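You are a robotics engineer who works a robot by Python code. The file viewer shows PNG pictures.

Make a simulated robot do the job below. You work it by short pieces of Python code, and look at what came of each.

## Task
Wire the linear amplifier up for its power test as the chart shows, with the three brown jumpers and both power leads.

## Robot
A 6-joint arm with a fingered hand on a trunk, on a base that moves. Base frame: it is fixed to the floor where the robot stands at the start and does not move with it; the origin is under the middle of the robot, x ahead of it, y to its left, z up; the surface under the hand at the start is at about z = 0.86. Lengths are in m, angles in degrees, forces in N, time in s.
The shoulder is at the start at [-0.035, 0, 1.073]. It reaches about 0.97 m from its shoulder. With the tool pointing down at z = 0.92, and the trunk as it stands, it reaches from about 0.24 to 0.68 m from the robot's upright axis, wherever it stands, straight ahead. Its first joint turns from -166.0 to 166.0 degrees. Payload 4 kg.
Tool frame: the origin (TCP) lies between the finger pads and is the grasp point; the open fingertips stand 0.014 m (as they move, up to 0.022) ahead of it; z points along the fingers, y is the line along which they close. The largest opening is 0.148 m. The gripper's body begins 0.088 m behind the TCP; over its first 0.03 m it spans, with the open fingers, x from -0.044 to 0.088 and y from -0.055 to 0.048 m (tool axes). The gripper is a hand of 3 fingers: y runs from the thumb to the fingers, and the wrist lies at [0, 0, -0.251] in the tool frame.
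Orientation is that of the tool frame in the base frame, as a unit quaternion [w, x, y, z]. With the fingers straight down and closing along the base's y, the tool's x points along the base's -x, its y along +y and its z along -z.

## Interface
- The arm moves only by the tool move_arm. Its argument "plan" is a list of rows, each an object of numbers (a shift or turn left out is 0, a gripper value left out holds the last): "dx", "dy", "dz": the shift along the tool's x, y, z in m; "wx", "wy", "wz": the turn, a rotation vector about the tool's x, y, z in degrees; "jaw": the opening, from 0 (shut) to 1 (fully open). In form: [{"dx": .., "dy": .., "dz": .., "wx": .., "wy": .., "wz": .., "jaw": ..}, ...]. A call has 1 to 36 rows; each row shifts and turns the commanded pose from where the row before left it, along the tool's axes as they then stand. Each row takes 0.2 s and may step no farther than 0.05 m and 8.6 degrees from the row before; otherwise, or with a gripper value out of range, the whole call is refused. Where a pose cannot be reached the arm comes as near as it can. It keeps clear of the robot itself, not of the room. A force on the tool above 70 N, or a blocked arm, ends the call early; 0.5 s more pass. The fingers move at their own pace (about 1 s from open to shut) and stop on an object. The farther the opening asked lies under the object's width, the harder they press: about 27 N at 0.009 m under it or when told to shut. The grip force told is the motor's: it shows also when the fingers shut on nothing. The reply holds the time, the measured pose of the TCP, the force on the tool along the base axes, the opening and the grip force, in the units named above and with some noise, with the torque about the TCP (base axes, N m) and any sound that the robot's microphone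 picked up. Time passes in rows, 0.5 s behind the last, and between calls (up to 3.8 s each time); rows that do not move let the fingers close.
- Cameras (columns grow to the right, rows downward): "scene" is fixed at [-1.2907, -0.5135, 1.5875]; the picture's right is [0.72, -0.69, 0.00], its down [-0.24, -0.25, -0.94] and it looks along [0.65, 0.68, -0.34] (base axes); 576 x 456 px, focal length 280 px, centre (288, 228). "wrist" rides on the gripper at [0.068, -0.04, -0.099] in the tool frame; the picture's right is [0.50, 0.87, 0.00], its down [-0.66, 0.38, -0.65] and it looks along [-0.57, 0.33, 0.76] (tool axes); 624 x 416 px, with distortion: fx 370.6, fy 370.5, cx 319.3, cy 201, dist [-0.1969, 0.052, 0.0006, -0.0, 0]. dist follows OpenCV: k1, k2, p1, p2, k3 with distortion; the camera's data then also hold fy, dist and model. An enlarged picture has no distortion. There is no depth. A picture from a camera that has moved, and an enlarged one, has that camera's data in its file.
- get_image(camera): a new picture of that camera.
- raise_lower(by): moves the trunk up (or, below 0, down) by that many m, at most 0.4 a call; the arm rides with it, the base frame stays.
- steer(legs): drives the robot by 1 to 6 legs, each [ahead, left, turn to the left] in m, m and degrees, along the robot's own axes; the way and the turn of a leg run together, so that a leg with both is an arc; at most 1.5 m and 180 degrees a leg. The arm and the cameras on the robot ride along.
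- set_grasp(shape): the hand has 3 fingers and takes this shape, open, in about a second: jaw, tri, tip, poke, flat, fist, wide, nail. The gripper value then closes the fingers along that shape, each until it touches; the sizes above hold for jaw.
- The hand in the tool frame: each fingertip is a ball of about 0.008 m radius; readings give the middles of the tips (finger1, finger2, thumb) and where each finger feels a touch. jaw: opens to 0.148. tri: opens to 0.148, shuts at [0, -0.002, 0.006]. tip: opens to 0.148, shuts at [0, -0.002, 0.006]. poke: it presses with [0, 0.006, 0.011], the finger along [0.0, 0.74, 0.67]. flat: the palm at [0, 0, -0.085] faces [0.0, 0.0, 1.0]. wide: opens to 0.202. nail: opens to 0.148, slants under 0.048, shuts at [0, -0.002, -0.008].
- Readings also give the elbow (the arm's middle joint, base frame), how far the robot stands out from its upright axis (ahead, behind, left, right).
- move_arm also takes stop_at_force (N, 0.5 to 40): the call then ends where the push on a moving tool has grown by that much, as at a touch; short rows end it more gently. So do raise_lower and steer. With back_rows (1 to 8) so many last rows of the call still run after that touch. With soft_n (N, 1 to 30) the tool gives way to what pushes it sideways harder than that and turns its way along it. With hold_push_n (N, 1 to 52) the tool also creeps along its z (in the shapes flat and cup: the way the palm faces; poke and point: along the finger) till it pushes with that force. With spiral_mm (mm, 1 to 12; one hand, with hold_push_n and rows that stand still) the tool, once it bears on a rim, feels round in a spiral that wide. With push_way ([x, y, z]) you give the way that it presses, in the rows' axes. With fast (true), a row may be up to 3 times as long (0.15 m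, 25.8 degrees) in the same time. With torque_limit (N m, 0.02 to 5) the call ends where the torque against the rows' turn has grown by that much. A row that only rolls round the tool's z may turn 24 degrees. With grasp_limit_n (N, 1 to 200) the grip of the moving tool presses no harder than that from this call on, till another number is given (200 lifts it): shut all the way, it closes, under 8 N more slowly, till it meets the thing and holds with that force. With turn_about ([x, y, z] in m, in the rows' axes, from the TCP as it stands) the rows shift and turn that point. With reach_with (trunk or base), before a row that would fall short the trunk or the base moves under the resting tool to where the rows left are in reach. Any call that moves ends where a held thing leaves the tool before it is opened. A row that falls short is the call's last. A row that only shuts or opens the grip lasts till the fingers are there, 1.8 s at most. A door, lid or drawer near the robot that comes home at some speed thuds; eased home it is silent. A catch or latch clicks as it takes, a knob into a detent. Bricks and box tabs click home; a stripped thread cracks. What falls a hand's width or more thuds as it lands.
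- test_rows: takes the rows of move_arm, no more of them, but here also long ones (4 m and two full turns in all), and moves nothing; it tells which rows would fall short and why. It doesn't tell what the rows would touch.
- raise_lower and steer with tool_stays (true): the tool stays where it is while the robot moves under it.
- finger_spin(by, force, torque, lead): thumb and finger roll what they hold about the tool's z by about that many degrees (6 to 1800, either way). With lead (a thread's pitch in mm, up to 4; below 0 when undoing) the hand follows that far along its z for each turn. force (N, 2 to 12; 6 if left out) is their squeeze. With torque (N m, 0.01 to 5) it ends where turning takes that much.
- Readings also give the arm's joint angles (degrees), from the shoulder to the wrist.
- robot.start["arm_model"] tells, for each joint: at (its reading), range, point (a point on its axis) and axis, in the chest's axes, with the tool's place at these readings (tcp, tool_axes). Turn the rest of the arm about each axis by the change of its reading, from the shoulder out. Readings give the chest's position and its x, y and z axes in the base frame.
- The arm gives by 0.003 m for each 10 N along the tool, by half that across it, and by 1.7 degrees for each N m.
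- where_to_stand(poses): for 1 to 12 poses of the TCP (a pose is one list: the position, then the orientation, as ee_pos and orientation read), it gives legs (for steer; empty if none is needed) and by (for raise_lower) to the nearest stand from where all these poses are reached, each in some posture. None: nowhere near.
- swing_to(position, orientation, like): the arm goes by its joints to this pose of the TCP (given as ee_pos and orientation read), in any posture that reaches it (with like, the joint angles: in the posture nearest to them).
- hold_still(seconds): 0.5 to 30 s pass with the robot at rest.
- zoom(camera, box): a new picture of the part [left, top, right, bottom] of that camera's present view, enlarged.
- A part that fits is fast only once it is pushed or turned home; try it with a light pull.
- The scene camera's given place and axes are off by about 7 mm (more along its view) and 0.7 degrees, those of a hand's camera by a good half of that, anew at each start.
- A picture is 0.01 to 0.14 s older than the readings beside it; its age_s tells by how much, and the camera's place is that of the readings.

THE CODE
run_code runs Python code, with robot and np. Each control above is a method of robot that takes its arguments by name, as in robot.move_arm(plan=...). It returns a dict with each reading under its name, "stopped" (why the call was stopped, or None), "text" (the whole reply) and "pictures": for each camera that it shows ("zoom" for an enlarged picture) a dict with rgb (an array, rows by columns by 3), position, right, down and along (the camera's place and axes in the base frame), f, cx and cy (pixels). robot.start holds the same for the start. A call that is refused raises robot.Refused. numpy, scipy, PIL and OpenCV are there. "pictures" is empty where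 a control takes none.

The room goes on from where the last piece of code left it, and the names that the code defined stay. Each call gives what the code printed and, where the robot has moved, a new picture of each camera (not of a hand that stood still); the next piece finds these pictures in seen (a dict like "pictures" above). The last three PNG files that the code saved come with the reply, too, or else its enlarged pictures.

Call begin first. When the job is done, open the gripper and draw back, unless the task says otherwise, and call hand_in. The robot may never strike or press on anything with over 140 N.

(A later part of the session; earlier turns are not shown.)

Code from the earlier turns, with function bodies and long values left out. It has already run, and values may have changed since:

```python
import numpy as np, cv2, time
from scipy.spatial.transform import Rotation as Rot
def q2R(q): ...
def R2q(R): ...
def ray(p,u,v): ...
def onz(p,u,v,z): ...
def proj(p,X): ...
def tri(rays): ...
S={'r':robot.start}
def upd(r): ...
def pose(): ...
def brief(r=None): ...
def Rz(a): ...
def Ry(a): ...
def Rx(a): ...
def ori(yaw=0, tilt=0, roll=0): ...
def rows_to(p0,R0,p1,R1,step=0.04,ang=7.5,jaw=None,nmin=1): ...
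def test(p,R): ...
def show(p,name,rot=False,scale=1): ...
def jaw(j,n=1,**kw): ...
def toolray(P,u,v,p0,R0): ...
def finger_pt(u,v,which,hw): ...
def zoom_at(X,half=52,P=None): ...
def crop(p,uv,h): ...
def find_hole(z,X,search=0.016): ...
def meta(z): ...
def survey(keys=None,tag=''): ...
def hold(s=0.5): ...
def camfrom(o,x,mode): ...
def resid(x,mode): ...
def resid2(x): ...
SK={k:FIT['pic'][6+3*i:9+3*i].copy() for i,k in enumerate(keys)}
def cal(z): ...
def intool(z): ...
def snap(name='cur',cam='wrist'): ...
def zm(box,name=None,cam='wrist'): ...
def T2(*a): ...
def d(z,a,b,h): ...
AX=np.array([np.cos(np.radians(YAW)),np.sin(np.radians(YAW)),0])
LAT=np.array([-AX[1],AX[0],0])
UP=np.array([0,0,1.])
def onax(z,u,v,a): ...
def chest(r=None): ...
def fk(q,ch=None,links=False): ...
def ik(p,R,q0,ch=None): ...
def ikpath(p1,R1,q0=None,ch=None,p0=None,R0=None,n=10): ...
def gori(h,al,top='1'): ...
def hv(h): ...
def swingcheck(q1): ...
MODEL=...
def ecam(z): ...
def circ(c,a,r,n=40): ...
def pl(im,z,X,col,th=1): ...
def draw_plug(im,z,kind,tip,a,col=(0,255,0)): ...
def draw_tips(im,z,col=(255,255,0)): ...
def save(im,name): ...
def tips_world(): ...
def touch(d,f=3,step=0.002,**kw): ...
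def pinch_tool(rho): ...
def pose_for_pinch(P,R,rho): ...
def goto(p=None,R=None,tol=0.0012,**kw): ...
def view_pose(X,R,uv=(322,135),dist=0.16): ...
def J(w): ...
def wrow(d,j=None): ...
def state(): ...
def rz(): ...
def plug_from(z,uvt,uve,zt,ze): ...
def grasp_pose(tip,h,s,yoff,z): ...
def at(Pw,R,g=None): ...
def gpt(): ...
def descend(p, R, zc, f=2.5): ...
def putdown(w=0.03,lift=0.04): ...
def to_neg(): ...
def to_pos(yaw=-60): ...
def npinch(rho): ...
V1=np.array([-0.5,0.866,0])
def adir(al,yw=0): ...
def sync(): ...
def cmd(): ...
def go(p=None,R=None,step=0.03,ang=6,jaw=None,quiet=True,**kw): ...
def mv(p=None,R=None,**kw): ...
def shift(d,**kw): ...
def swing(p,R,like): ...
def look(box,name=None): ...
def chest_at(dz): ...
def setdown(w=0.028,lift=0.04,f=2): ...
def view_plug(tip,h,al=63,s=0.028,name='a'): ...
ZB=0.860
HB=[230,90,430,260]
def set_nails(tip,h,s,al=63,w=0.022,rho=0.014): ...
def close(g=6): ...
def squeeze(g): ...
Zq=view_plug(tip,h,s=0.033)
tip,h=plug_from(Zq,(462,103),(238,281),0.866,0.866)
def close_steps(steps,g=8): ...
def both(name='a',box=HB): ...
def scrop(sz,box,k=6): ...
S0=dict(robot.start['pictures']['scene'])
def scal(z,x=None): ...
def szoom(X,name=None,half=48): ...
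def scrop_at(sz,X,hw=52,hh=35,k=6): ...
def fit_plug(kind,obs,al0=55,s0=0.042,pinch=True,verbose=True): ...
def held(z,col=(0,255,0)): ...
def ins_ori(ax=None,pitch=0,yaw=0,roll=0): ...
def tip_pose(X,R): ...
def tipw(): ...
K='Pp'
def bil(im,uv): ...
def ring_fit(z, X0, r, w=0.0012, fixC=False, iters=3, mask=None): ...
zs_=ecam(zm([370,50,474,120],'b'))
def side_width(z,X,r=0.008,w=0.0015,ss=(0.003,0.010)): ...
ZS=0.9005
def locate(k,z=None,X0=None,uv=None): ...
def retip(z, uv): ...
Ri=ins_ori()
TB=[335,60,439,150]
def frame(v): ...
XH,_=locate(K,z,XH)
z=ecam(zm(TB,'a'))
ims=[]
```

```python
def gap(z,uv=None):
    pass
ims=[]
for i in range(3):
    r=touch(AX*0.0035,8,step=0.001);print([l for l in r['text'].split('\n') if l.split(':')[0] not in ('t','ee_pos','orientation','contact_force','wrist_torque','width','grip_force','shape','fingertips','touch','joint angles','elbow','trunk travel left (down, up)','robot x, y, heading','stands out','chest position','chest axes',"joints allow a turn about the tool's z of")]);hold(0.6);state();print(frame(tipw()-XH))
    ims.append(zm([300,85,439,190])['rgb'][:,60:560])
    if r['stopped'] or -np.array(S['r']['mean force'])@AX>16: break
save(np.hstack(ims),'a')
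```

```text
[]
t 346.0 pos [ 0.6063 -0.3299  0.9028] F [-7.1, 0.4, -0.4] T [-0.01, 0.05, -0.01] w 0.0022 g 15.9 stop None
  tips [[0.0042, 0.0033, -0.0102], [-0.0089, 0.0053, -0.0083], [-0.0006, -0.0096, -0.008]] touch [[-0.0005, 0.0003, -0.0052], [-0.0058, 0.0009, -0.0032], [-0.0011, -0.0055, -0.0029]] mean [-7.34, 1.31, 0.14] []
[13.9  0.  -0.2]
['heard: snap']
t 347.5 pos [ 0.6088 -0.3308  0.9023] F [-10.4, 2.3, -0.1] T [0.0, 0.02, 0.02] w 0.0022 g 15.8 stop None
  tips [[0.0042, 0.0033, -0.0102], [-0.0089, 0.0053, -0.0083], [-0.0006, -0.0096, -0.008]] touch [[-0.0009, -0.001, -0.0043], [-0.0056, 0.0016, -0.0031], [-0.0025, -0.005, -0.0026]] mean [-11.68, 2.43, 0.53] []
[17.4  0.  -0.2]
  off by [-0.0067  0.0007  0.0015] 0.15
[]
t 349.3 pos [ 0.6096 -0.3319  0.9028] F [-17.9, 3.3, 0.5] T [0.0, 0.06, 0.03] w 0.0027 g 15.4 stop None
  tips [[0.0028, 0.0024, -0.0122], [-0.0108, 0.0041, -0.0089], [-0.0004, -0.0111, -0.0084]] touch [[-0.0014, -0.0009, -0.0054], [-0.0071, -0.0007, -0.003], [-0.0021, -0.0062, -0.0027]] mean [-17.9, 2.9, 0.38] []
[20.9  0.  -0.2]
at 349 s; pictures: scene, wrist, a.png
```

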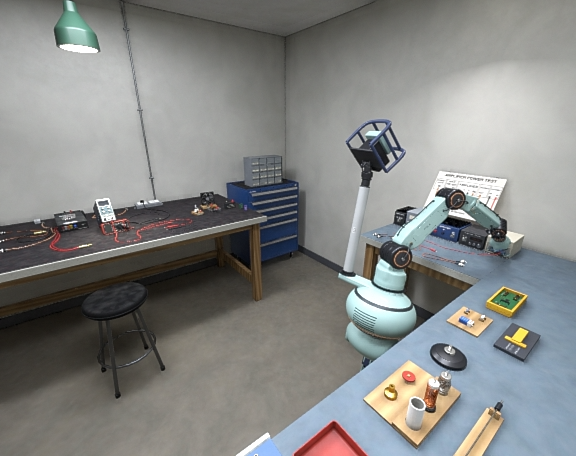

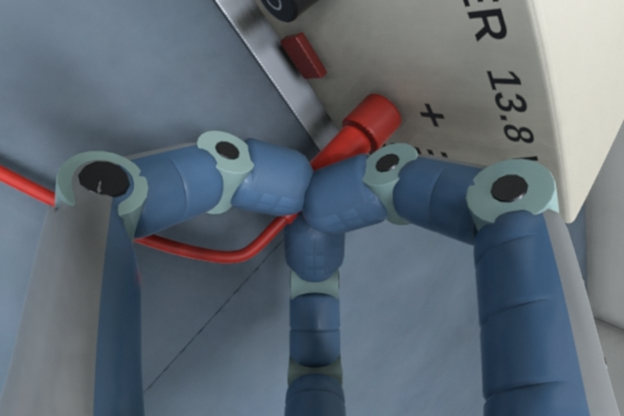

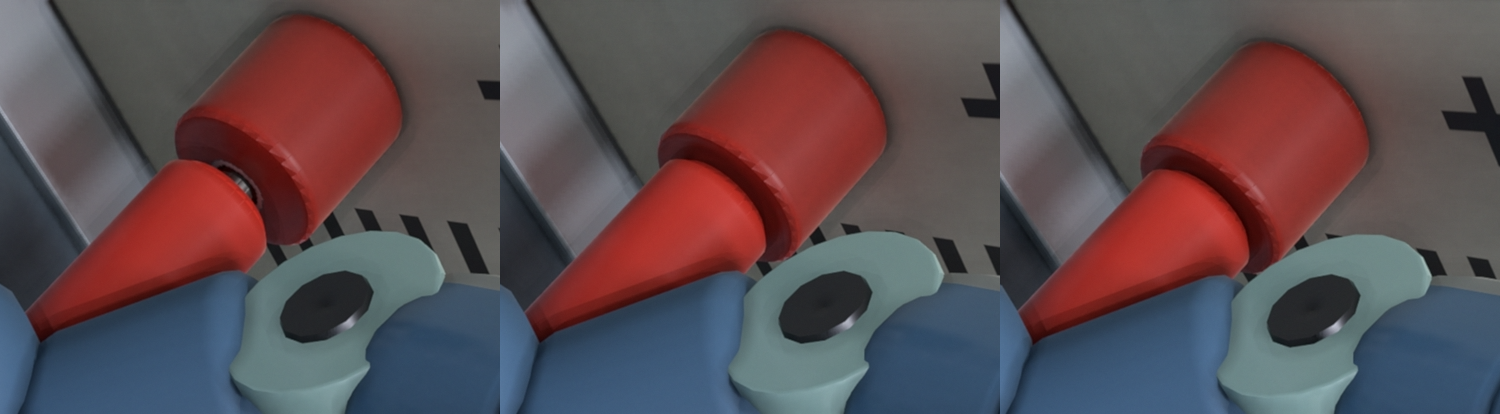

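```python
def fax(): return float(np.array(S['r'].get('mean force') or S['r']['contact_force'])@AX)
def heard(r): return [l for l in r['text'].split('\n') if l.startswith('heard')]
def release(pull=2.0):
    for i in range(8):
        f=fax()
        if f>pull-0.7: break
        r=shift(-AX*float(np.clip((pull-f)/3500,0.0007,0.003)),step=0.001);hold(0.6);print('  pull',round(fax(),1),heard(r))
    im1=zm([300,70,439,190])['rgb']
    shift(AX*0.0006);jaw(J(0.015),2,grasp_limit_n=200);hold(0.5)
    shift(-AX*0.008+UP*0.001,step=0.003,stop_at_force=3);jaw(J(0.028),2);shift(-AX*0.012+UP*0.03,step=0.006,stop_at_force=3)
    hold();state();return im1
im1=release()
z=ecam(snap());u,v=proj(z,XH-AX*0.015)[0];save(np.hstack([im1,zm([u-75,v-50,u+75,v+50])['rgb']]),'a')
```

```text
pull -11.8 []
  pull -4.5 []
  pull 0.0 []
  pull 1.9 []
t 360.9 pos [ 0.5885 -0.3282  0.9318] F [-0.5, 0.1, 0.1] T [-0.02, 0.0, 0.02] w 0.0268 g 0.0 stop None
  tips [[0.0192, 0.0105, -0.0078], [-0.0192, 0.0111, -0.0083], [-0.0002, -0.0228, -0.0076]] touch None mean [0.3, -0.31, -0.01] []
at 361 s; pictures: scene, wrist, a.png
```

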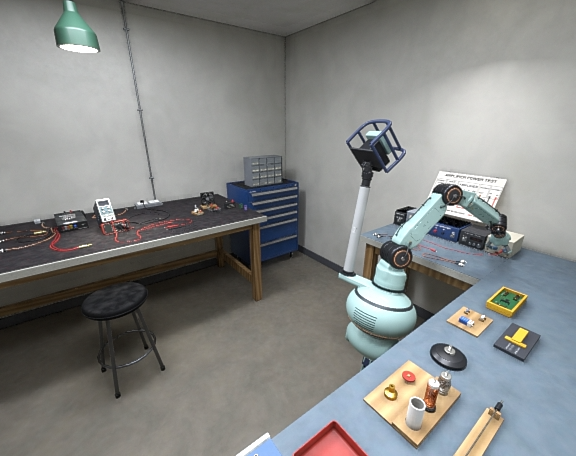

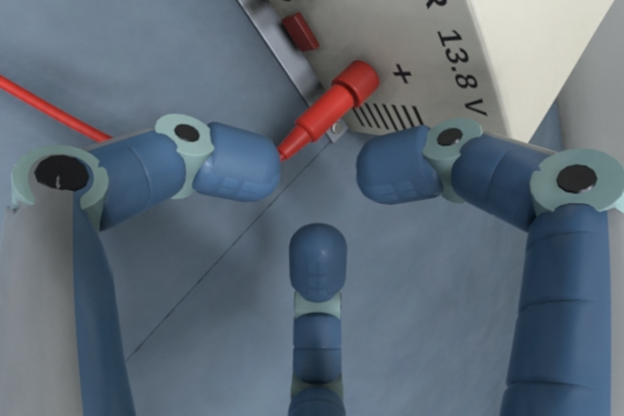

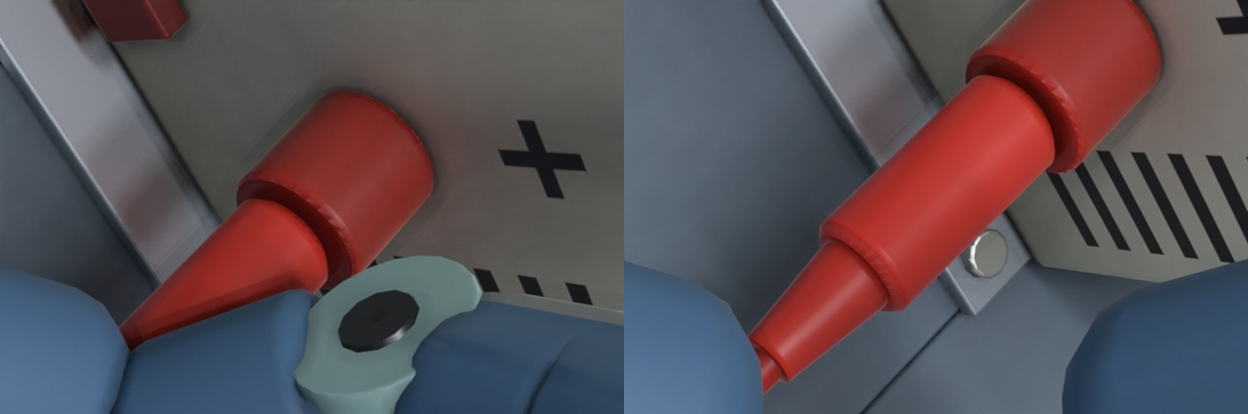

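```python
MX=(0.28,0.78);MY=(-0.42,0.46);MS=1400
def rectify(P,zp=0.863,maskfing=True):
    xs=np.arange(MX[1],MX[0],-1/MS);ys=np.arange(MY[1],MY[0],-1/MS)
    X=np.stack(np.meshgrid(xs,ys,indexing='ij')+(np.full((len(xs),len(ys)),zp),),-1) if isinstance(np.meshgrid(xs,ys),tuple) else np.stack(np.meshgrid(xs,ys,indexing='ij')+[np.full((len(xs),len(ys)),zp)],-1)
    D=X-P['position'];c=np.stack([D@P['right'],D@P['down'],D@P['along']],-1);x=c[...,0]/c[...,2];y=c[...,1]/c[...,2];r2=x*x+y*y
    k=P['dist'];fct=1+k[0]*r2+k[1]*r2*r2;u=P['f']*x*fct+P['cx'];v=P['fy']*y*fct+P['cy']
    im=cv2.remap(P['rgb'],u.astype(np.float32),v.astype(np.float32),cv2.INTER_CUBIC)
    m=np.ones((416,624),np.uint8);cv2.fillPoly(m,[np.array(a) for a in ([(0,416),(0,110),(12,50),(60,22),(112,45),(100,100),(85,150),(80,220),(105,300),(135,416)],[(624,416),(624,50),(570,25),(528,50),(535,95),(552,130),(562,210),(535,320),(505,416)],[(288,416),(292,300),(317,287),(343,300),(346,416)])],0)
    dt=cv2.distanceTransform(np.pad(m,1),cv2.DIST_L2,3)[1:-1,1:-1]
    w=cv2.remap(dt,u.astype(np.float32),v.astype(np.float32),cv2.INTER_LINEAR)*(c[...,2]>0.05)*(r2<1.6)
    return im,np.minimum(w,40)*(P['position'][2]-zp)/np.linalg.norm(D,axis=-1)**3
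def mapimg(Ps,name='map'):
    ims,ws=zip(*[rectify(P) for P in Ps]);ws=np.array(ws);j=ws.argmax(0);im=np.take_along_axis(np.array(ims),j[None,:,:,None],0)[0].copy();im[ws.max(0)<=0]=0
    for x in np.arange(0.3,0.78,0.1):
        v=int((MX[1]-x)*MS);im[v,::6]=255;cv2.putText(im,'%.1f'%x,(2,v-3),0,0.45,(255,255,0),1)
    for y in np.arange(-0.4,0.46,0.1):
        u=int((MY[1]-y)*MS);im[::6,u]=255;cv2.putText(im,'%.1f'%y,(u+2,im.shape[0]-5),0,0.45,(255,255,0),1)
    save(im,name);return im
def m2w(u,v): return np.array([MX[1]-v/MS,MY[1]-u/MS])
def mapit(ys=(-0.2,0.02,0.22),x=0.44,z=1.08):
    p0,R0=cmd()
    if p0[2]<1.0: mv([min(p0[0],0.56),p0[1],1.02])
    upd(robot.set_grasp(shape='jaw'));Ps=[]
    if abs(p0[1]-ys[-1])<abs(p0[1]-ys[0]): ys=ys[::-1]
    for y in ys:
        mv([x,y,z],ori(-38,-14));hold();Ps.append(ecam(snap()))
    S['maps']=Ps;mapimg(Ps)
mapit()
```

```text
at 373 s; pictures: scene, wrist, map.png
```

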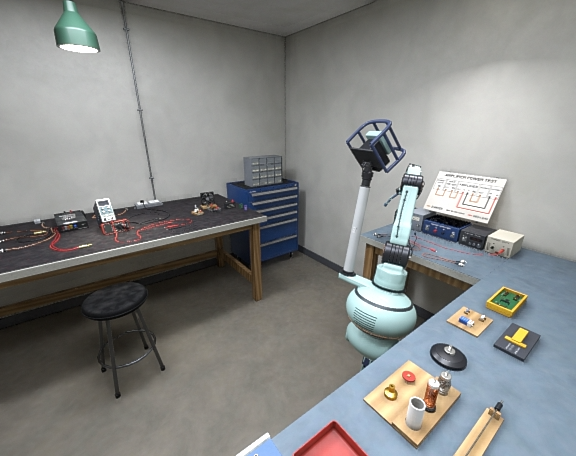

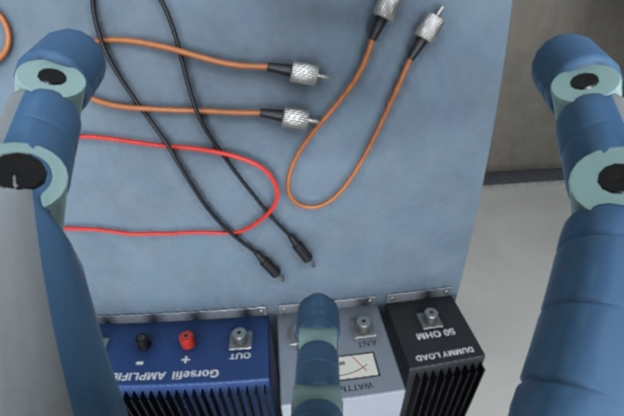

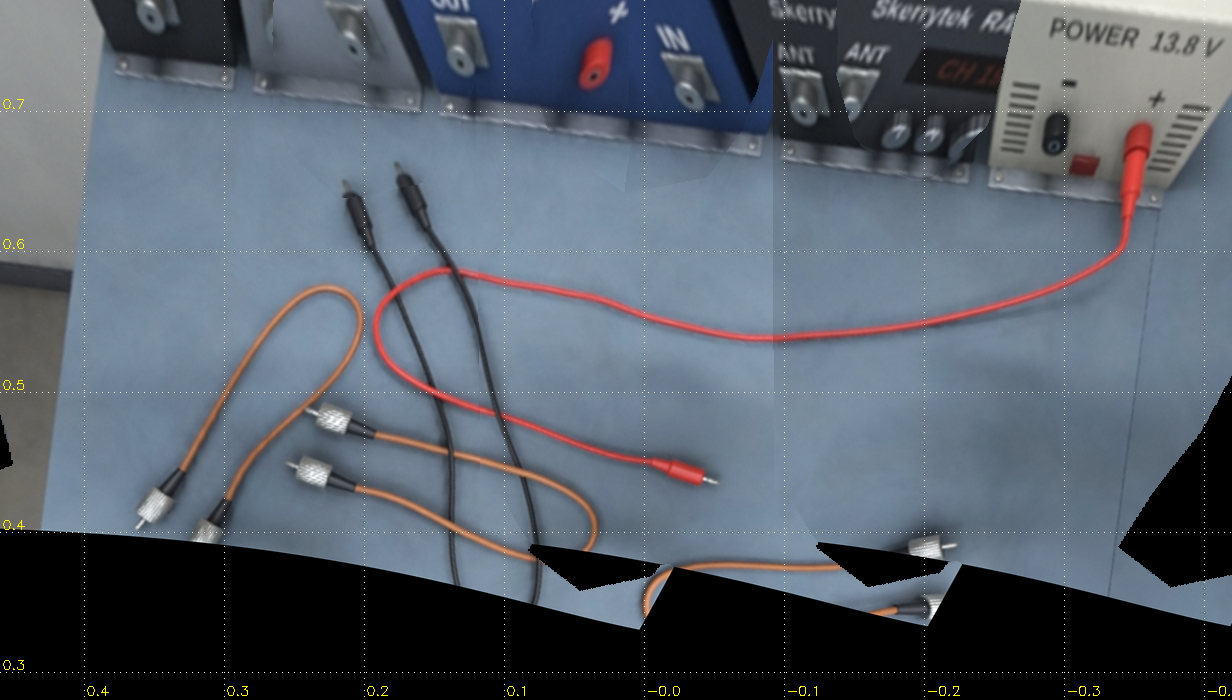

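```python
for n,uv in dict(ybox1=(526,295),ybox2=(503,288),ybox3=(486,302),corner=(481,281),wall=(575,262),wall2=(530,250)).items(): print(n,onz(scal(S0),*uv,0.865))
upd(robot.set_grasp(shape='nail'));jaw(J(0.036));hold();sync()
tip0=np.r_[m2w(718,481),0.866];h0=-106
mv([0.46,0.0,1.02],gori(-20,63))
qs,e=ikpath(np.array([0.45,-0.02,0.93]),gori(h0,63));print(qs[-1])
```

```text
ybox1 [ 0.2425 -0.4972  0.865 ]
ybox2 [ 0.2377 -0.412   0.865 ]
ybox3 [ 0.0487 -0.3835  0.865 ]
corner [ 0.236  -0.3228  0.865 ]
wall [ 0.8571 -0.64    0.865 ]
wall2 [ 0.8796 -0.4388  0.865 ]
[-10.6809  16.8702   0.      93.057  -27.2444  73.6206 187.9862]
at 382 s; pictures: scene, wrist
```

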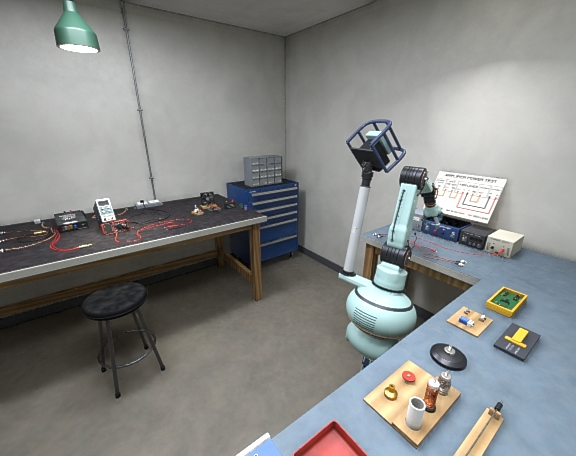

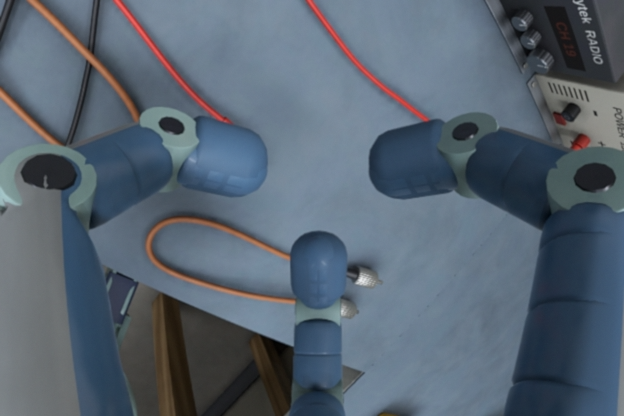

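```python
from scipy.optimize import minimize
MODEL['ban']=[(0.001,0.002),(0.0137,0.002),(0.0137,0.0058),(0.0377,0.0058),(0.0377,0.0044),(0.052,0.003)]
def outline(z,kind,tip,a):
    M=MODEL[kind];o=z['position'];n=np.cross(a,tip-o);n/=np.linalg.norm(n);m=np.cross(n,a)
    if m@(o-tip)<0: m=-m
    segs=[]
    for (s0,r0),(s1,r1),k in ((M[0],(M[1][0]*0.6,M[1][1]),4),((M[2][0]+0.002,M[2][1]),(M[3][0]-0.002,M[3][1]),12),((M[4][0]+0.003,M[4][1]-0.0003),M[5],7)):
        t=np.linspace(0,1,k)[:,None]
        for sg in (1,-1): segs.append(tip-a*(s0+(s1-s0)*t)+sg*n*(r0+(r1-r0)*t))
    front=a@(o-(tip-a*0.025))>0
    th=np.linspace(-1.1,1.1,9)[:,None]
    segs.append(tip-a*(M[2][0]+0.0003)+M[2][1]*(np.sin(th)*n+np.cos(th)*m*(-1 if front else 1)))
    segs.append(tip-a*(M[3][0]-0.0003)+M[3][1]*(np.sin(th)*n+np.cos(th)*m))
    if not front:
        th=np.array([-1.3,-1.0,1.0,1.3])[:,None];segs.append(tip-a*(M[3][0]-0.0003)+M[3][1]*(np.sin(th)*n-np.cos(th)*m))
    uv=proj(z,np.vstack(segs));out=[];nn=[];i=0
    for sgm in segs:
        p=uv[i:i+len(sgm)];i+=len(sgm);t=np.gradient(p,axis=0);t/=np.linalg.norm(t,axis=1,keepdims=True)+1e-9;out.append(p);nn.append(t[:,::-1]*[1,-1])
    return np.vstack(out),np.vstack(nn)
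def grads(z,sig):
    im=cv2.GaussianBlur(np.sqrt(z['rgb'].astype(np.float32))*16,(0,0),sig);return cv2.Sobel(im,-1,1,0)/8*sig,cv2.Sobel(im,-1,0,1)/8*sig
def escore(G,uv,nn,cap=14):
    sh=uv.shape[:-1];u=uv.reshape(-1,sh[-1],2)
    gx=bil(G[0],u);gy=bil(G[1],u);n_=np.broadcast_to(nn,u.shape)
    gn=np.linalg.norm(gx*n_[...,:1]+gy*n_[...,1:],axis=-1);gt=np.linalg.norm(-gx*n_[...,1:]+gy*n_[...,:1],axis=-1)
    return np.tanh(np.maximum(gn-gt,0)/cap).mean(-1).reshape(sh[:-1])
REST={'ban':(0.006,0.0),'pl':(0.0135,10.0)}
def auto_plug(z,kind,tip0,h0,rng=0.012,dh=20,pitches=None):
    def mk(c,h,pit):
        M=MODEL[kind];a=hv(h)*np.cos(np.radians(pit))+UP*np.sin(np.radians(pit));s=M[3][0] if pit>=0 else M[2][0]
        c=np.array([c[0],c[1],0.]);tip=c+a*0.025;tip[2]=ZB+M[2][1]*np.cos(np.radians(pit))+s*a[2]+0.0002;return tip,a
    c0=np.array(tip0[:2])-hv(h0)[:2]*0.025;G=grads(z,2.0);best=[]
    g=np.arange(-rng,rng+1e-6,0.0007);off=np.stack(np.meshgrid(g,g),-1).reshape(-1,2)
    for pit in pitches or ([0] if kind=='ban' else [0,10]):
        for h in np.arange(h0-dh,h0+dh+.1,2.5):
            tip,a=mk(c0,h,pit);uv,nn=outline(z,kind,tip,a);cc=tip-a*0.025
            du=proj(z,cc+np.c_[off,np.zeros(len(off))])-proj(z,cc)
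            sc=escore(G,uv[None]+du[:,None],nn);j=sc.argmax();best.append((sc[j],*(c0+off[j]),h,pit))
    best.sort(reverse=True);G=grads(z,1.3);res=[]
    for b in best[:4]:
        f=lambda x:-float(escore(G,*[q[None] if i==0 else q for i,q in enumerate(outline(z,kind,*mk(x[:2]/1000,x[2],b[4])))])[0])
        x0=np.array([b[1]*1000,b[2]*1000,b[3]]);s=minimize(f,x0,method='Nelder-Mead',options=dict(initial_simplex=x0+np.vstack([np.zeros(3),np.diag([.6,.6,1.5])]),xatol=.05,fatol=1e-3));res.append((-s.fun,s.x,b[4]))
    sc,x,pit=max(res,key=lambda r:r[0]);tip,a=mk(x[:2]/1000,x[2],pit)
    im=z['rgb'].copy();draw_plug(im,z,kind,tip,a);print('plug',tip,'head',round(x[2],1),'pitch',pit,'score',round(sc,2));return tip,float(x[2]),im
def view_top(tip,h,kind):
    Rt=ori(h,0);vp=view_pose(np.array([tip[0],tip[1],ZB+0.006])-hv(h)*0.026,Rt,uv=(320,105),dist=0.17)
    p0,R0=cmd()
    if np.linalg.norm((vp-p0)[:2])>0.05: mv([vp[0],vp[1],max(p0[2],vp[2]+0.02)],Rt)
    mv(vp,Rt);z=look([215,20,425,190]);t,hh,im=auto_plug(z,kind,tip,h);save(im,'a');return t,hh,z
t,hh,im=auto_plug(Zq,'ban',tip+[0.003,0.004,0],-75);save(im,'b')
tip,h,Zq=view_top(tip0,h0,'ban')
```

```text
plug [ 0.5015 -0.3156  0.866 ] head -81.7 pitch 0 score 0.72
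plug [ 0.4334 -0.0553  0.866 ] head -108.2 pitch 0 score 0.7
at 385 s; pictures: scene, wrist, b.png, a.png
```

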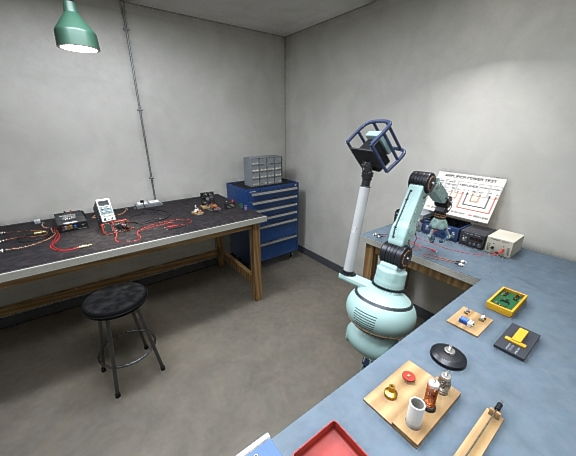

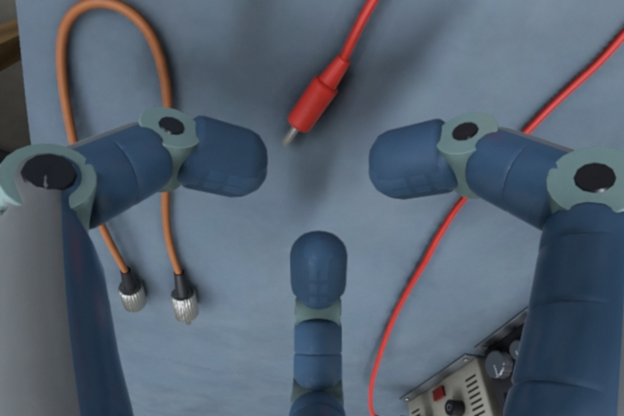

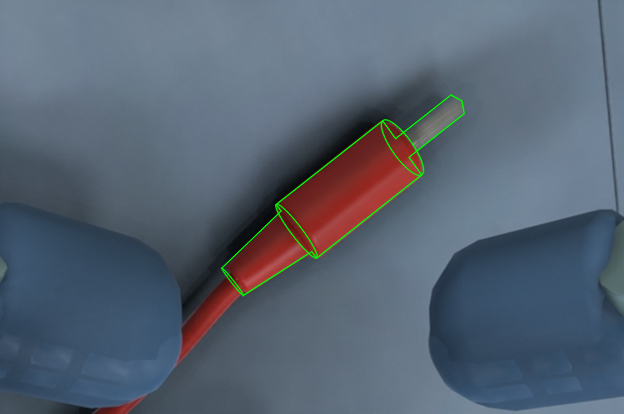

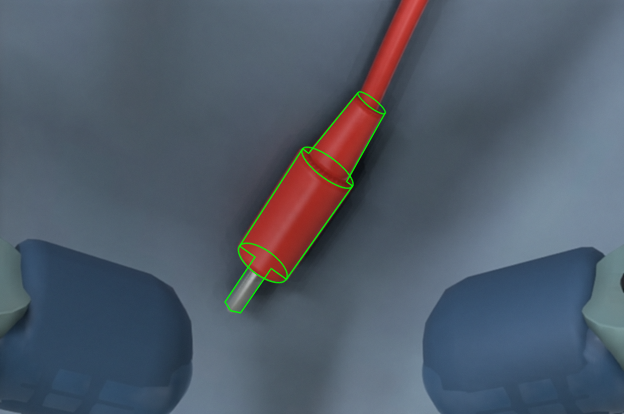

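```python
def pick_top(tip,h,kind,g=8):
    s,w=(0.0257,0.026) if kind=='ban' else (0.022,0.034)
    p,Rt=grasp_pose(tip,h,s,-0.004,ZB+0.028);jaw(J(w));hold()
    mv(p,Rt);p[2]=ZB+0.005;go(p,step=0.006,stop_at_force=5)
    touch([0,0,-0.012],2.5,step=0.001)
    close_steps([(0,0.001)],g=6);hold(0.5)
    shift([0,0,0.025],step=0.005);squeeze(g)
    tc=S['r'].get('touch');return bool(tc and all(tc) and S['r']['width']>0.006)
ok=pick_top(tip,h,'ban');print(ok)
if ok:
    mv([0.455,-0.30,0.888],ori(-92,0),step=0.012);hold();state()
    szoom([0.45,0.05,0.87],'a',half=60)
```

```text
stop: stopped in row 8: the force on the tool changed by as much as was aske [ 0.4453 -0.0312  0.8594] [0.3, -0.3, 1.1]
t 393.0 pos [ 0.4448 -0.0311  0.8595] F [0.0, -0.5, 1.8] T [0.02, 0.02, 0.02] w 0.0149 g 5.2 stop None
  tips [[0.0108, 0.0069, -0.0092], [-0.0128, 0.0082, -0.0086], [0.0004, -0.0163, -0.0091]] touch [[0.0099, -0.0009, -0.0086], [-0.0084, 0.0031, -0.0087], [0.0012, -0.0103, -0.0073]] mean [-0.21, -0.11, 0.98] []
t 396.9 pos [ 0.4447 -0.0329  0.8833] F [0.3, -0.2, -0.5] T [0.01, 0.01, 0.01] w 0.0149 g 6.2 stop None
  tips [[0.0119, 0.0069, -0.0096], [-0.0136, 0.0064, -0.0086], [-0.0006, -0.0161, -0.0094]] touch [[0.0096, 0.0003, -0.0077], [-0.0096, 0.0024, -0.0092], [0.0012, -0.0099, -0.0076]] mean [0.06, 0.04, -0.22] []
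True
t 402.4 pos [ 0.4524 -0.3014  0.8872] F [-0.3, 0.8, 0.2] T [0.03, -0.03, 0.01] w 0.0149 g 5.0 stop None
  tips [[0.0119, 0.0069, -0.0096], [-0.0136, 0.0064, -0.0086], [-0.0006, -0.0161, -0.0094]] touch [[0.0106, -0.0002, -0.0078], [-0.0094, 0.0024, -0.0093], [0.0008, -0.0099, -0.0076]] mean [-0.11, -0.12, -0.02] []
at 402 s; pictures: scene, wrist, a.png
```

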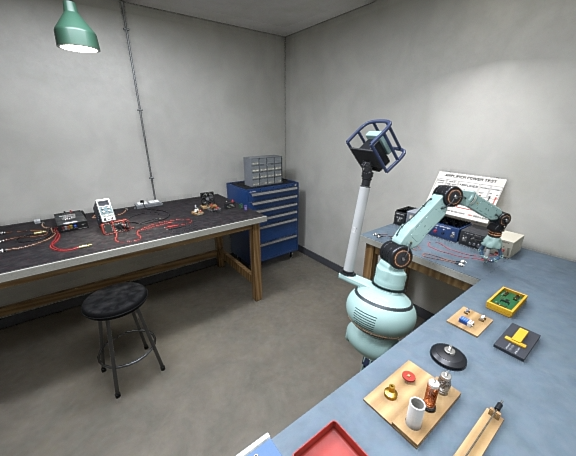

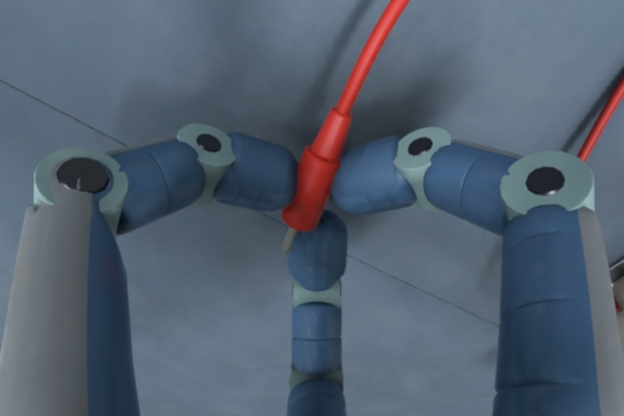

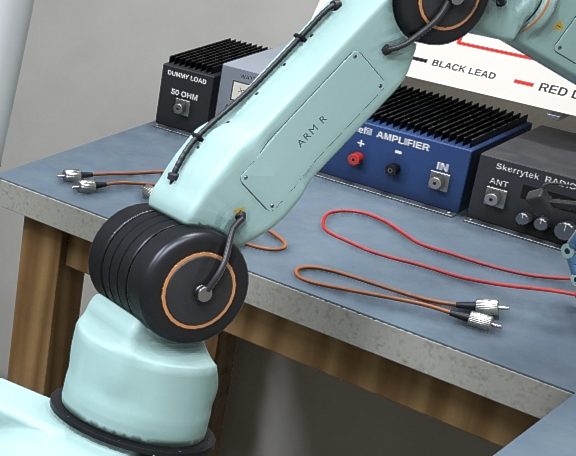

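```python
mv([0.435,-0.48,0.888],ori(-88,0),step=0.012);hold();state()
setdown(w=0.030,lift=0.05)
RED_PARK=np.array([0.435,-0.505,0.866])
shift([0,0.04,0.08])
mapit(x=0.40,z=1.10)
```

```text
t 406.4 pos [ 0.4316 -0.48    0.8852] F [-0.1, -0.2, 0.1] T [-0.01, 0.01, 0.02] w 0.0149 g 5.5 stop None
  tips [[0.0119, 0.0069, -0.0096], [-0.0136, 0.0064, -0.0086], [-0.0006, -0.0161, -0.0094]] touch [[0.0108, 0.0, -0.0079], [-0.0096, 0.0021, -0.0088], [0.0011, -0.0099, -0.0088]] mean [0.01, 0.18, 0.22] []
  stop: stopped in row 17: the force on the tool changed by as much as was ask [ 0.4322 -0.4791  0.8607] [0.0, -0.2, 0.5]
at 424 s; pictures: scene, wrist, map.png
```

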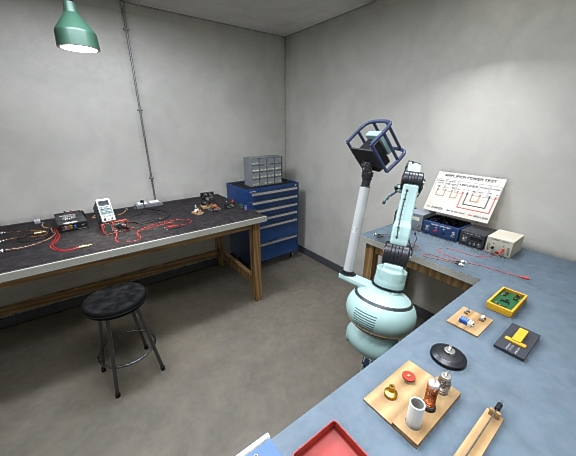

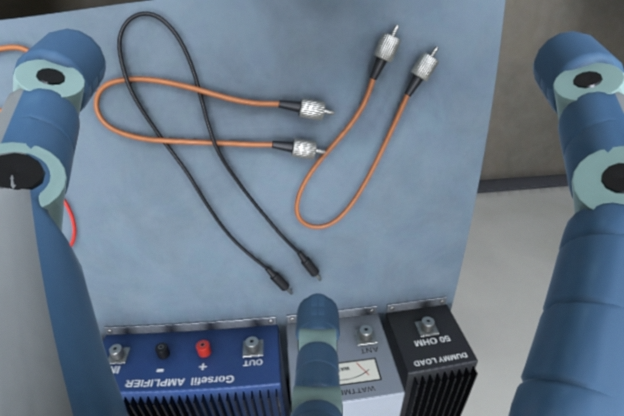

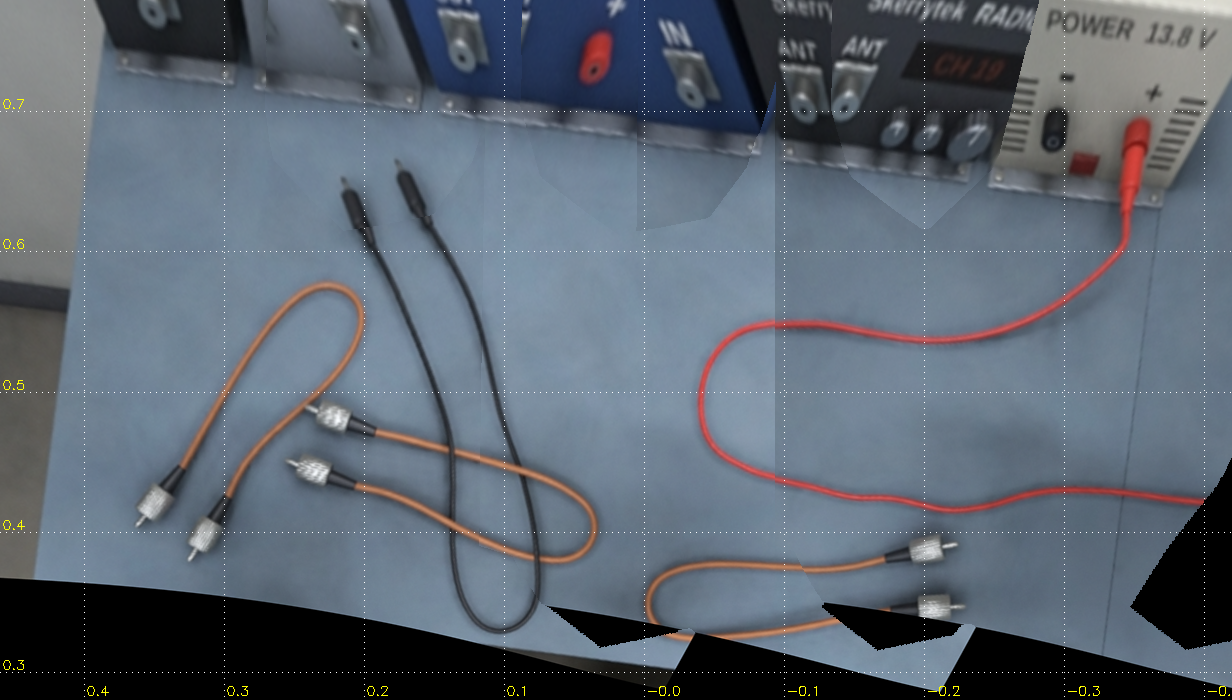

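```python
upd(robot.set_grasp(shape='nail'));jaw(J(0.036));hold();sync()
tip0=np.r_[m2w(138,526),0.87]+[-0.003,-0.002,0];h0=146
print(S['r']['joint angles'])
for al in (50,):
    qs,e=ikpath(np.array([0.44,0.33,0.92]),gori(h0,al));print(qs.round(0),e)
```

```text
[-24.1, 11.1, 0.0, 70.9, 8.0, 94.3, -27.7]
[[-24.  13.   0.  72.  10.  93. -32.]
 [-23.  15.   0.  72.  13.  91. -36.]
 [-23.  17.   0.  72.  15.  91. -40.]
 [-23.  20.   0.  71.  17.  90. -44.]
 [-23.  23.   0.  70.  20.  90. -48.]
 [-22.  26.   0.  69.  22.  90. -52.]
 [-22.  29.   0.  67.  23.  90. -56.]
 [-22.  33.   0.  65.  25.  91. -60.]
 [-23.  37.   0.  62.  27.  92. -63.]
 [-23.  41.   0.  58.  28.  94. -67.]] 1.342872382371928e-05
at 428 s; pictures: scene, wrist
```

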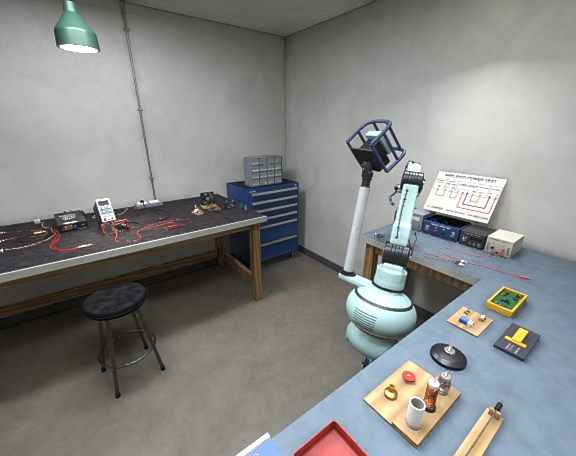

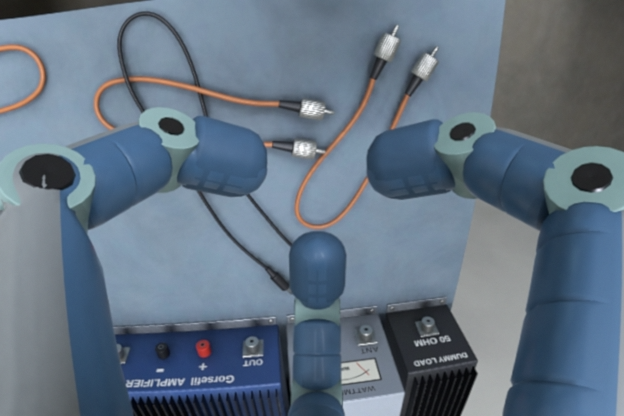

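```python
def view_plug(tip,h,kind,al=63,s=0.030,name='a',dist=0.172):
    Rt=gori(h,al);vp=view_pose(np.array([tip[0],tip[1],ZB+0.007])-hv(h)*s,Rt,uv=(322,112),dist=dist)
    p0,R0=cmd()
    if np.linalg.norm((vp-p0)[:2])>0.05 or Rot.from_matrix(R0.T@Rt).magnitude()>0.5:
        zz=max(p0[2],vp[2]+0.03)
        if p0[2]<zz: shift([0,0,zz-p0[2]])
        mv([vp[0],vp[1],zz],Rt)
    mv(vp,Rt);z=look([215,30,435,190]);print(S['r']['joint angles'])
    t,hh,im=auto_plug(z,kind,tip,h);save(im,name);return t,hh,z
tip,h,Zq=view_plug(tip0,h0,'pl',al=50)
```

```text
[[-24.  13.   0.  68.  11.  96. -31.]
 [-23.  16.   0.  65.  13.  98. -34.]
 [-23.  18.   0.  62.  15. 100. -38.]
 [-23.  21.   0.  58.  18. 102. -40.]
 [-22.  24.   0.  54.  20. 104. -43.]
 [-22.  27.   0.  49.  23. 107. -45.]
 [-22.  31.   0.  44.  25. 111. -47.]
 [-22.  35.   0.  36.  28. 115. -48.]
 [-22.  41.   0.  26.  31. 120. -48.]
 [-22.  49.   0.  12.  36. 126. -46.]] 5.283283169141667
Traceback (most recent call last):
  File "code71", line 11, in <module>
    tip,h,Zq=view_plug(tip0,h0,'pl',al=50)
             ~~~~~~~~~^^^^^^^^^^^^^^^^^^^^
  File "code71", line 8, in view_plug
    mv([vp[0],vp[1],zz],Rt)
    ~~^^^^^^^^^^^^^^^^^^^^^
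  File "code46", line 29, in mv
    if bad: print(qs.round(0),e);raise RuntimeError('path doubtful')
                                 ^^^^^^^^^^^^^^^^^^^^^^^^^^^^^^^^^^^
RuntimeError: path doubtful
at 428 s; pictures: none, as the robot has not moved
```

```python
def view_plug(tip,h,kind,al=63,s=0.030,name='a',dist=0.172):
    Rt=gori(h,al);vp=view_pose(np.array([tip[0],tip[1],ZB+0.007])-hv(h)*s,Rt,uv=(322,112),dist=dist)
    p0,R0=cmd()
    if np.linalg.norm((vp-p0)[:2])>0.05 or Rot.from_matrix(R0.T@Rt).magnitude()>0.5:
        zz=float(np.clip(p0[2],vp[2]+0.03,0.975))
        if p0[2]<zz: shift([0,0,zz-p0[2]])
        mv([vp[0],vp[1],zz],Rt)
    mv(vp,Rt);z=look([215,30,435,190]);print(S['r']['joint angles'])
    t,hh,im=auto_plug(z,kind,tip,h);save(im,name);return t,hh,z
tip,h,Zq=view_plug(tip0,h0,'pl',al=50)
```

```text
[-21.2, 42.4, 0.0, 55.8, 27.9, 95.1, -68.0]
plug [0.4034 0.3609 0.8692] head 142.4 pitch 0 score 0.57
at 432 s; pictures: scene, wrist, a.png
```

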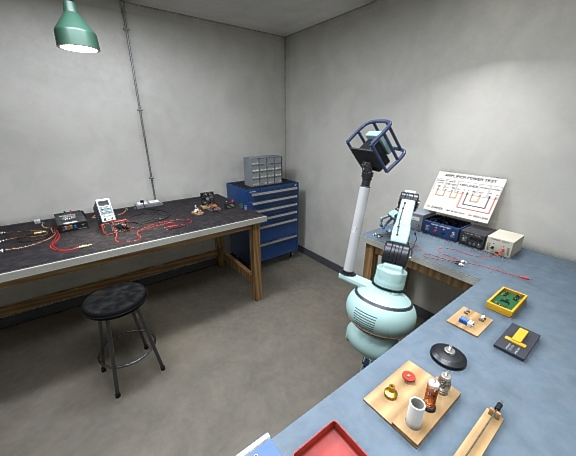

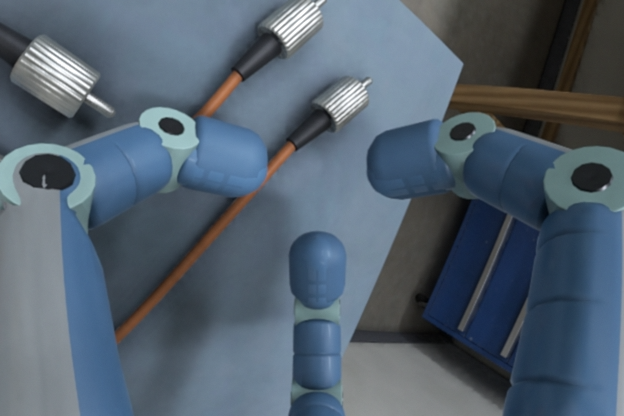

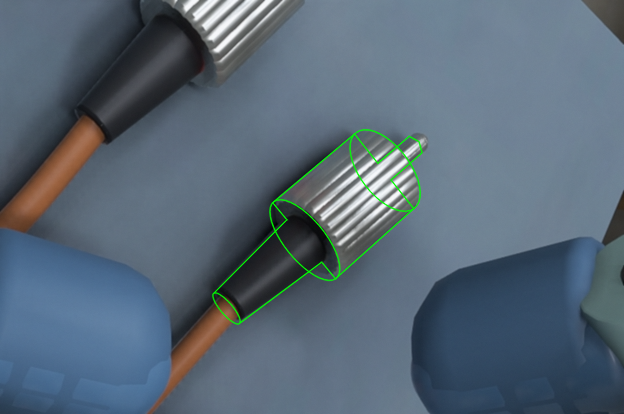

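```python
MODEL['pl']=[(0.001,0.002),(0.0115,0.002),(0.0115,0.009),(0.0335,0.009),(0.0335,0.0052),(0.0535,0.0035)]
tip,h,im=auto_plug(Zq,'pl',tip,h,rng=0.003,dh=5)
set_nails(tip,h,0.042,al=50,w=0.026,rho=0.012)
z=ecam(zm(HB));im=z['rgb'].copy();draw_plug(im,z,'pl',tip,hv(h));save(im,'a')
```

```text
plug [0.4024 0.3618 0.8692] head 141.7 pitch 0 score 0.58
  stop: stopped in row 3: the force on the tool changed by as much as was aske [0.4258 0.343  0.8779] [-0.1, 0.7, -0.7]
  stop: stopped in row 8: the force on the tool changed by as much as was aske [0.427  0.3419 0.8718] [1.2, 1.6, 0.9]
t 438.0 pos [0.427  0.3419 0.8718] F [-0.6, 0.2, 1.1] T [0.0, 0.0, 0.01] w 0.0257 g 0.1 stop None
  tips [[0.0178, 0.0103, -0.008], [-0.0179, 0.0104, -0.0085], [0.0006, -0.0213, -0.0079]] touch [None, None, [-0.001, -0.0463, -0.0092]] mean [0.19, 0.31, 1.08] []
[[0.4187 0.3485 0.8911]
 [0.4486 0.3478 0.8716]
 [0.4255 0.3192 0.8714]]
at 438 s; pictures: scene, wrist, a.png
```

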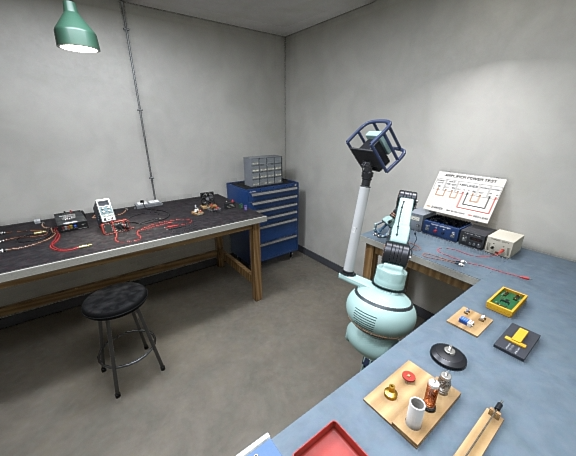

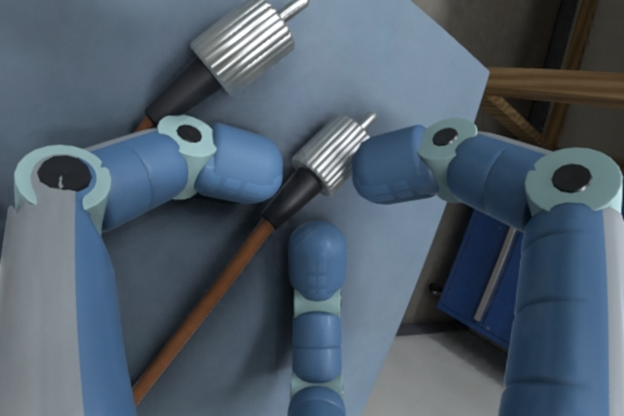

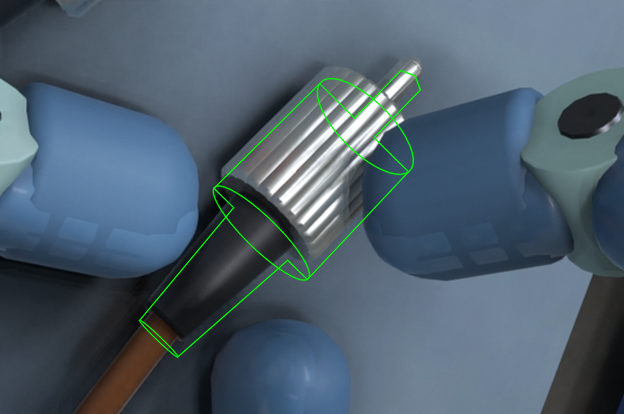

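```python
close_steps([(0.019,0.0012),(0.012,0.001),(0,0.0006)],g=8)
ims=[zm(HB)['rgb']]
shift([0,0,0.03],step=0.004);hold();state();ims.append(zm(HB)['rgb']);save(np.hstack(ims),'a')
```

```text
t 439.0 pos [0.4266 0.3429 0.8697] F [0.4, 1.0, 1.1] T [-0.06, -0.01, 0.0] w 0.0174 g 0.2 stop None
  tips [[0.0158, 0.0094, -0.0078], [-0.0139, 0.0091, -0.0087], [0.0007, -0.0165, -0.0081]] touch [None, [-0.0383, 0.0158, -0.0069], [-0.0053, -0.0412, -0.0082]] mean [0.19, -0.23, 1.06] []
t 440.1 pos [0.428  0.3406 0.8699] F [0.5, -0.5, 4.1] T [0.01, 0.03, -0.01] w 0.0145 g 5.1 stop None
  tips [[0.0121, 0.0073, -0.0098], [-0.0108, 0.0069, -0.0105], [-0.0006, -0.013, -0.0088]] touch [[0.0073, 0.004, -0.0029], [-0.008, 0.0003, -0.0036], [-0.0042, -0.0084, -0.0024]] mean [-0.31, 0.19, 2.89] []
t 441.3 pos [0.4288 0.3426 0.8672] F [-0.3, -0.7, 1.0] T [0.0, -0.02, 0.0] w 0.0108 g 6.0 stop None
  tips [[0.0062, 0.0035, -0.0132], [-0.0097, 0.0075, -0.0097], [0.0004, -0.0116, -0.0091]] touch [[0.0067, 0.0042, -0.0043], [-0.0067, 0.0009, -0.0031], [-0.0029, -0.0066, -0.0042]] mean [0.27, -1.16, 4.94] []
t 443.8 pos [0.426  0.3434 0.8982] F [-0.6, 0.1, -0.1] T [0.04, 0.0, -0.02] w 0.0072 g 5.7 stop None
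  tips [[0.0058, 0.0047, -0.0117], [-0.0088, 0.0072, -0.0087], [0.0, -0.0108, -0.0083]] touch [[0.0025, 0.0007, -0.0053], [-0.007, 0.0006, -0.003], [-0.0032, -0.0063, -0.0025]] mean [-0.12, 0.24, -0.53] []
at 444 s; pictures: scene, wrist, a.png
```

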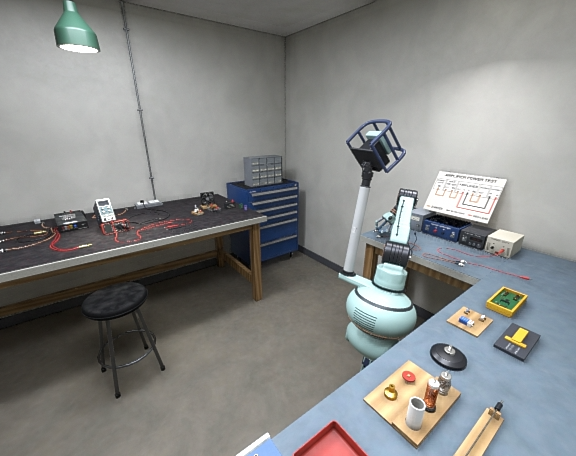

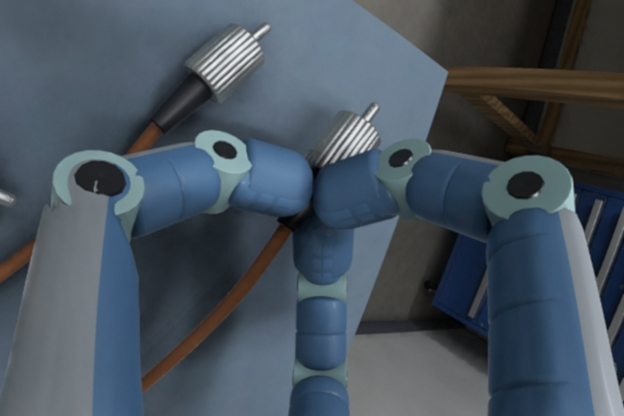

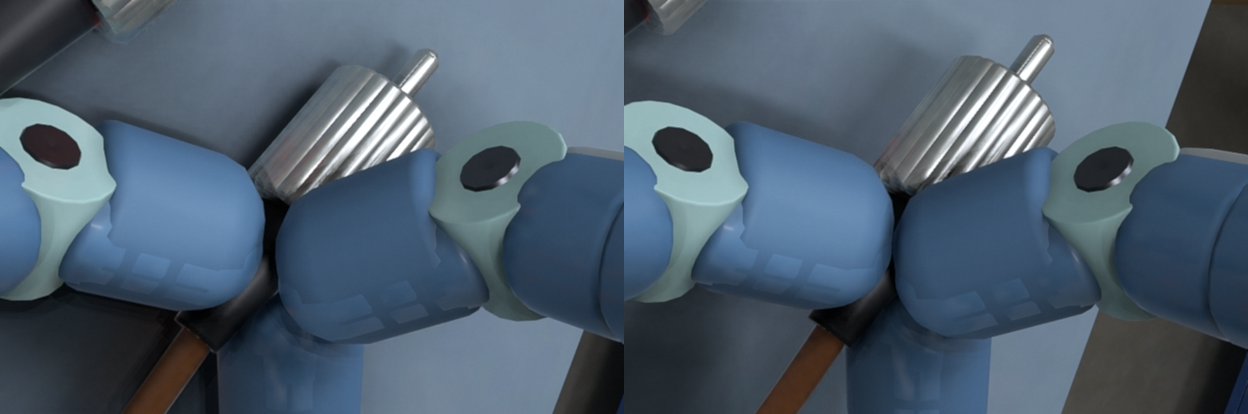

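```python
squeeze(12)
S['tip']=np.array([-0.005,-0.003,-0.003])+adir(40)*0.038;S['ax']=adir(40);S['kind']='pl'
K='WA'
mv([0.46,0.35,0.93],gori(110,48),step=0.012,ang=4)
mv([0.53,0.33,0.93],gori(50,46),step=0.012,ang=4)
Ri=ins_ori();mv(tip_pose(SK[K]-AX*0.05+UP*0.01,Ri),Ri,step=0.012,ang=4)
PB=[265,85,405,245]
z=look(PB,'a');state()
```

```text
t 445.7 pos [0.426  0.3434 0.8981] F [0.2, 0.1, 0.2] T [0.0, 0.02, -0.01] w 0.0058 g 8.5 stop None
  tips [[0.0047, 0.0027, -0.0117], [-0.0088, 0.0072, -0.0087], [0.0, -0.0108, -0.0083]] touch [[-0.0007, -0.0005, -0.005], [-0.0073, 0.001, -0.0018], [-0.0026, -0.0058, -0.0018]] mean [-0.01, 0.1, -0.06] []
[[-26.  17.   0. 103.  55.  12. -12.]
 [-27.  17.   0. 104.  47.   7.   0.]
 [-27.  18.   0. 103.   4.   3.  48.]
 [-28.  19.   0. 103. -70.   5. 126.]
 [-29.  20.   0. 102. -84.  10. 144.]
 [-30.  21.   0. 100. -86.  15. 151.]
 [-31.  22.   0.  98. -86.  20. 155.]
 [-32.  24.   0.  96. -84.  25. 157.]
 [-33.  26.   0.  93. -82.  30. 159.]
 [-33.  29.   0.  90. -80.  35. 161.]] 1.1316244013576619e-05
Traceback (most recent call last):
  File "code75", line 7, in <module>
    Ri=ins_ori();mv(tip_pose(SK[K]-AX*0.05+UP*0.01,Ri),Ri,step=0.012,ang=4)
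                 ~~^^^^^^^^^^^^^^^^^^^^^^^^^^^^^^^^^^^^^^^^^^^^^^^^^^^^^^^^
  File "code46", line 29, in mv
    if bad: print(qs.round(0),e);raise RuntimeError('path doubtful')
                                 ^^^^^^^^^^^^^^^^^^^^^^^^^^^^^^^^^^^
RuntimeError: path doubtful
at 451 s; pictures: scene, wrist
```

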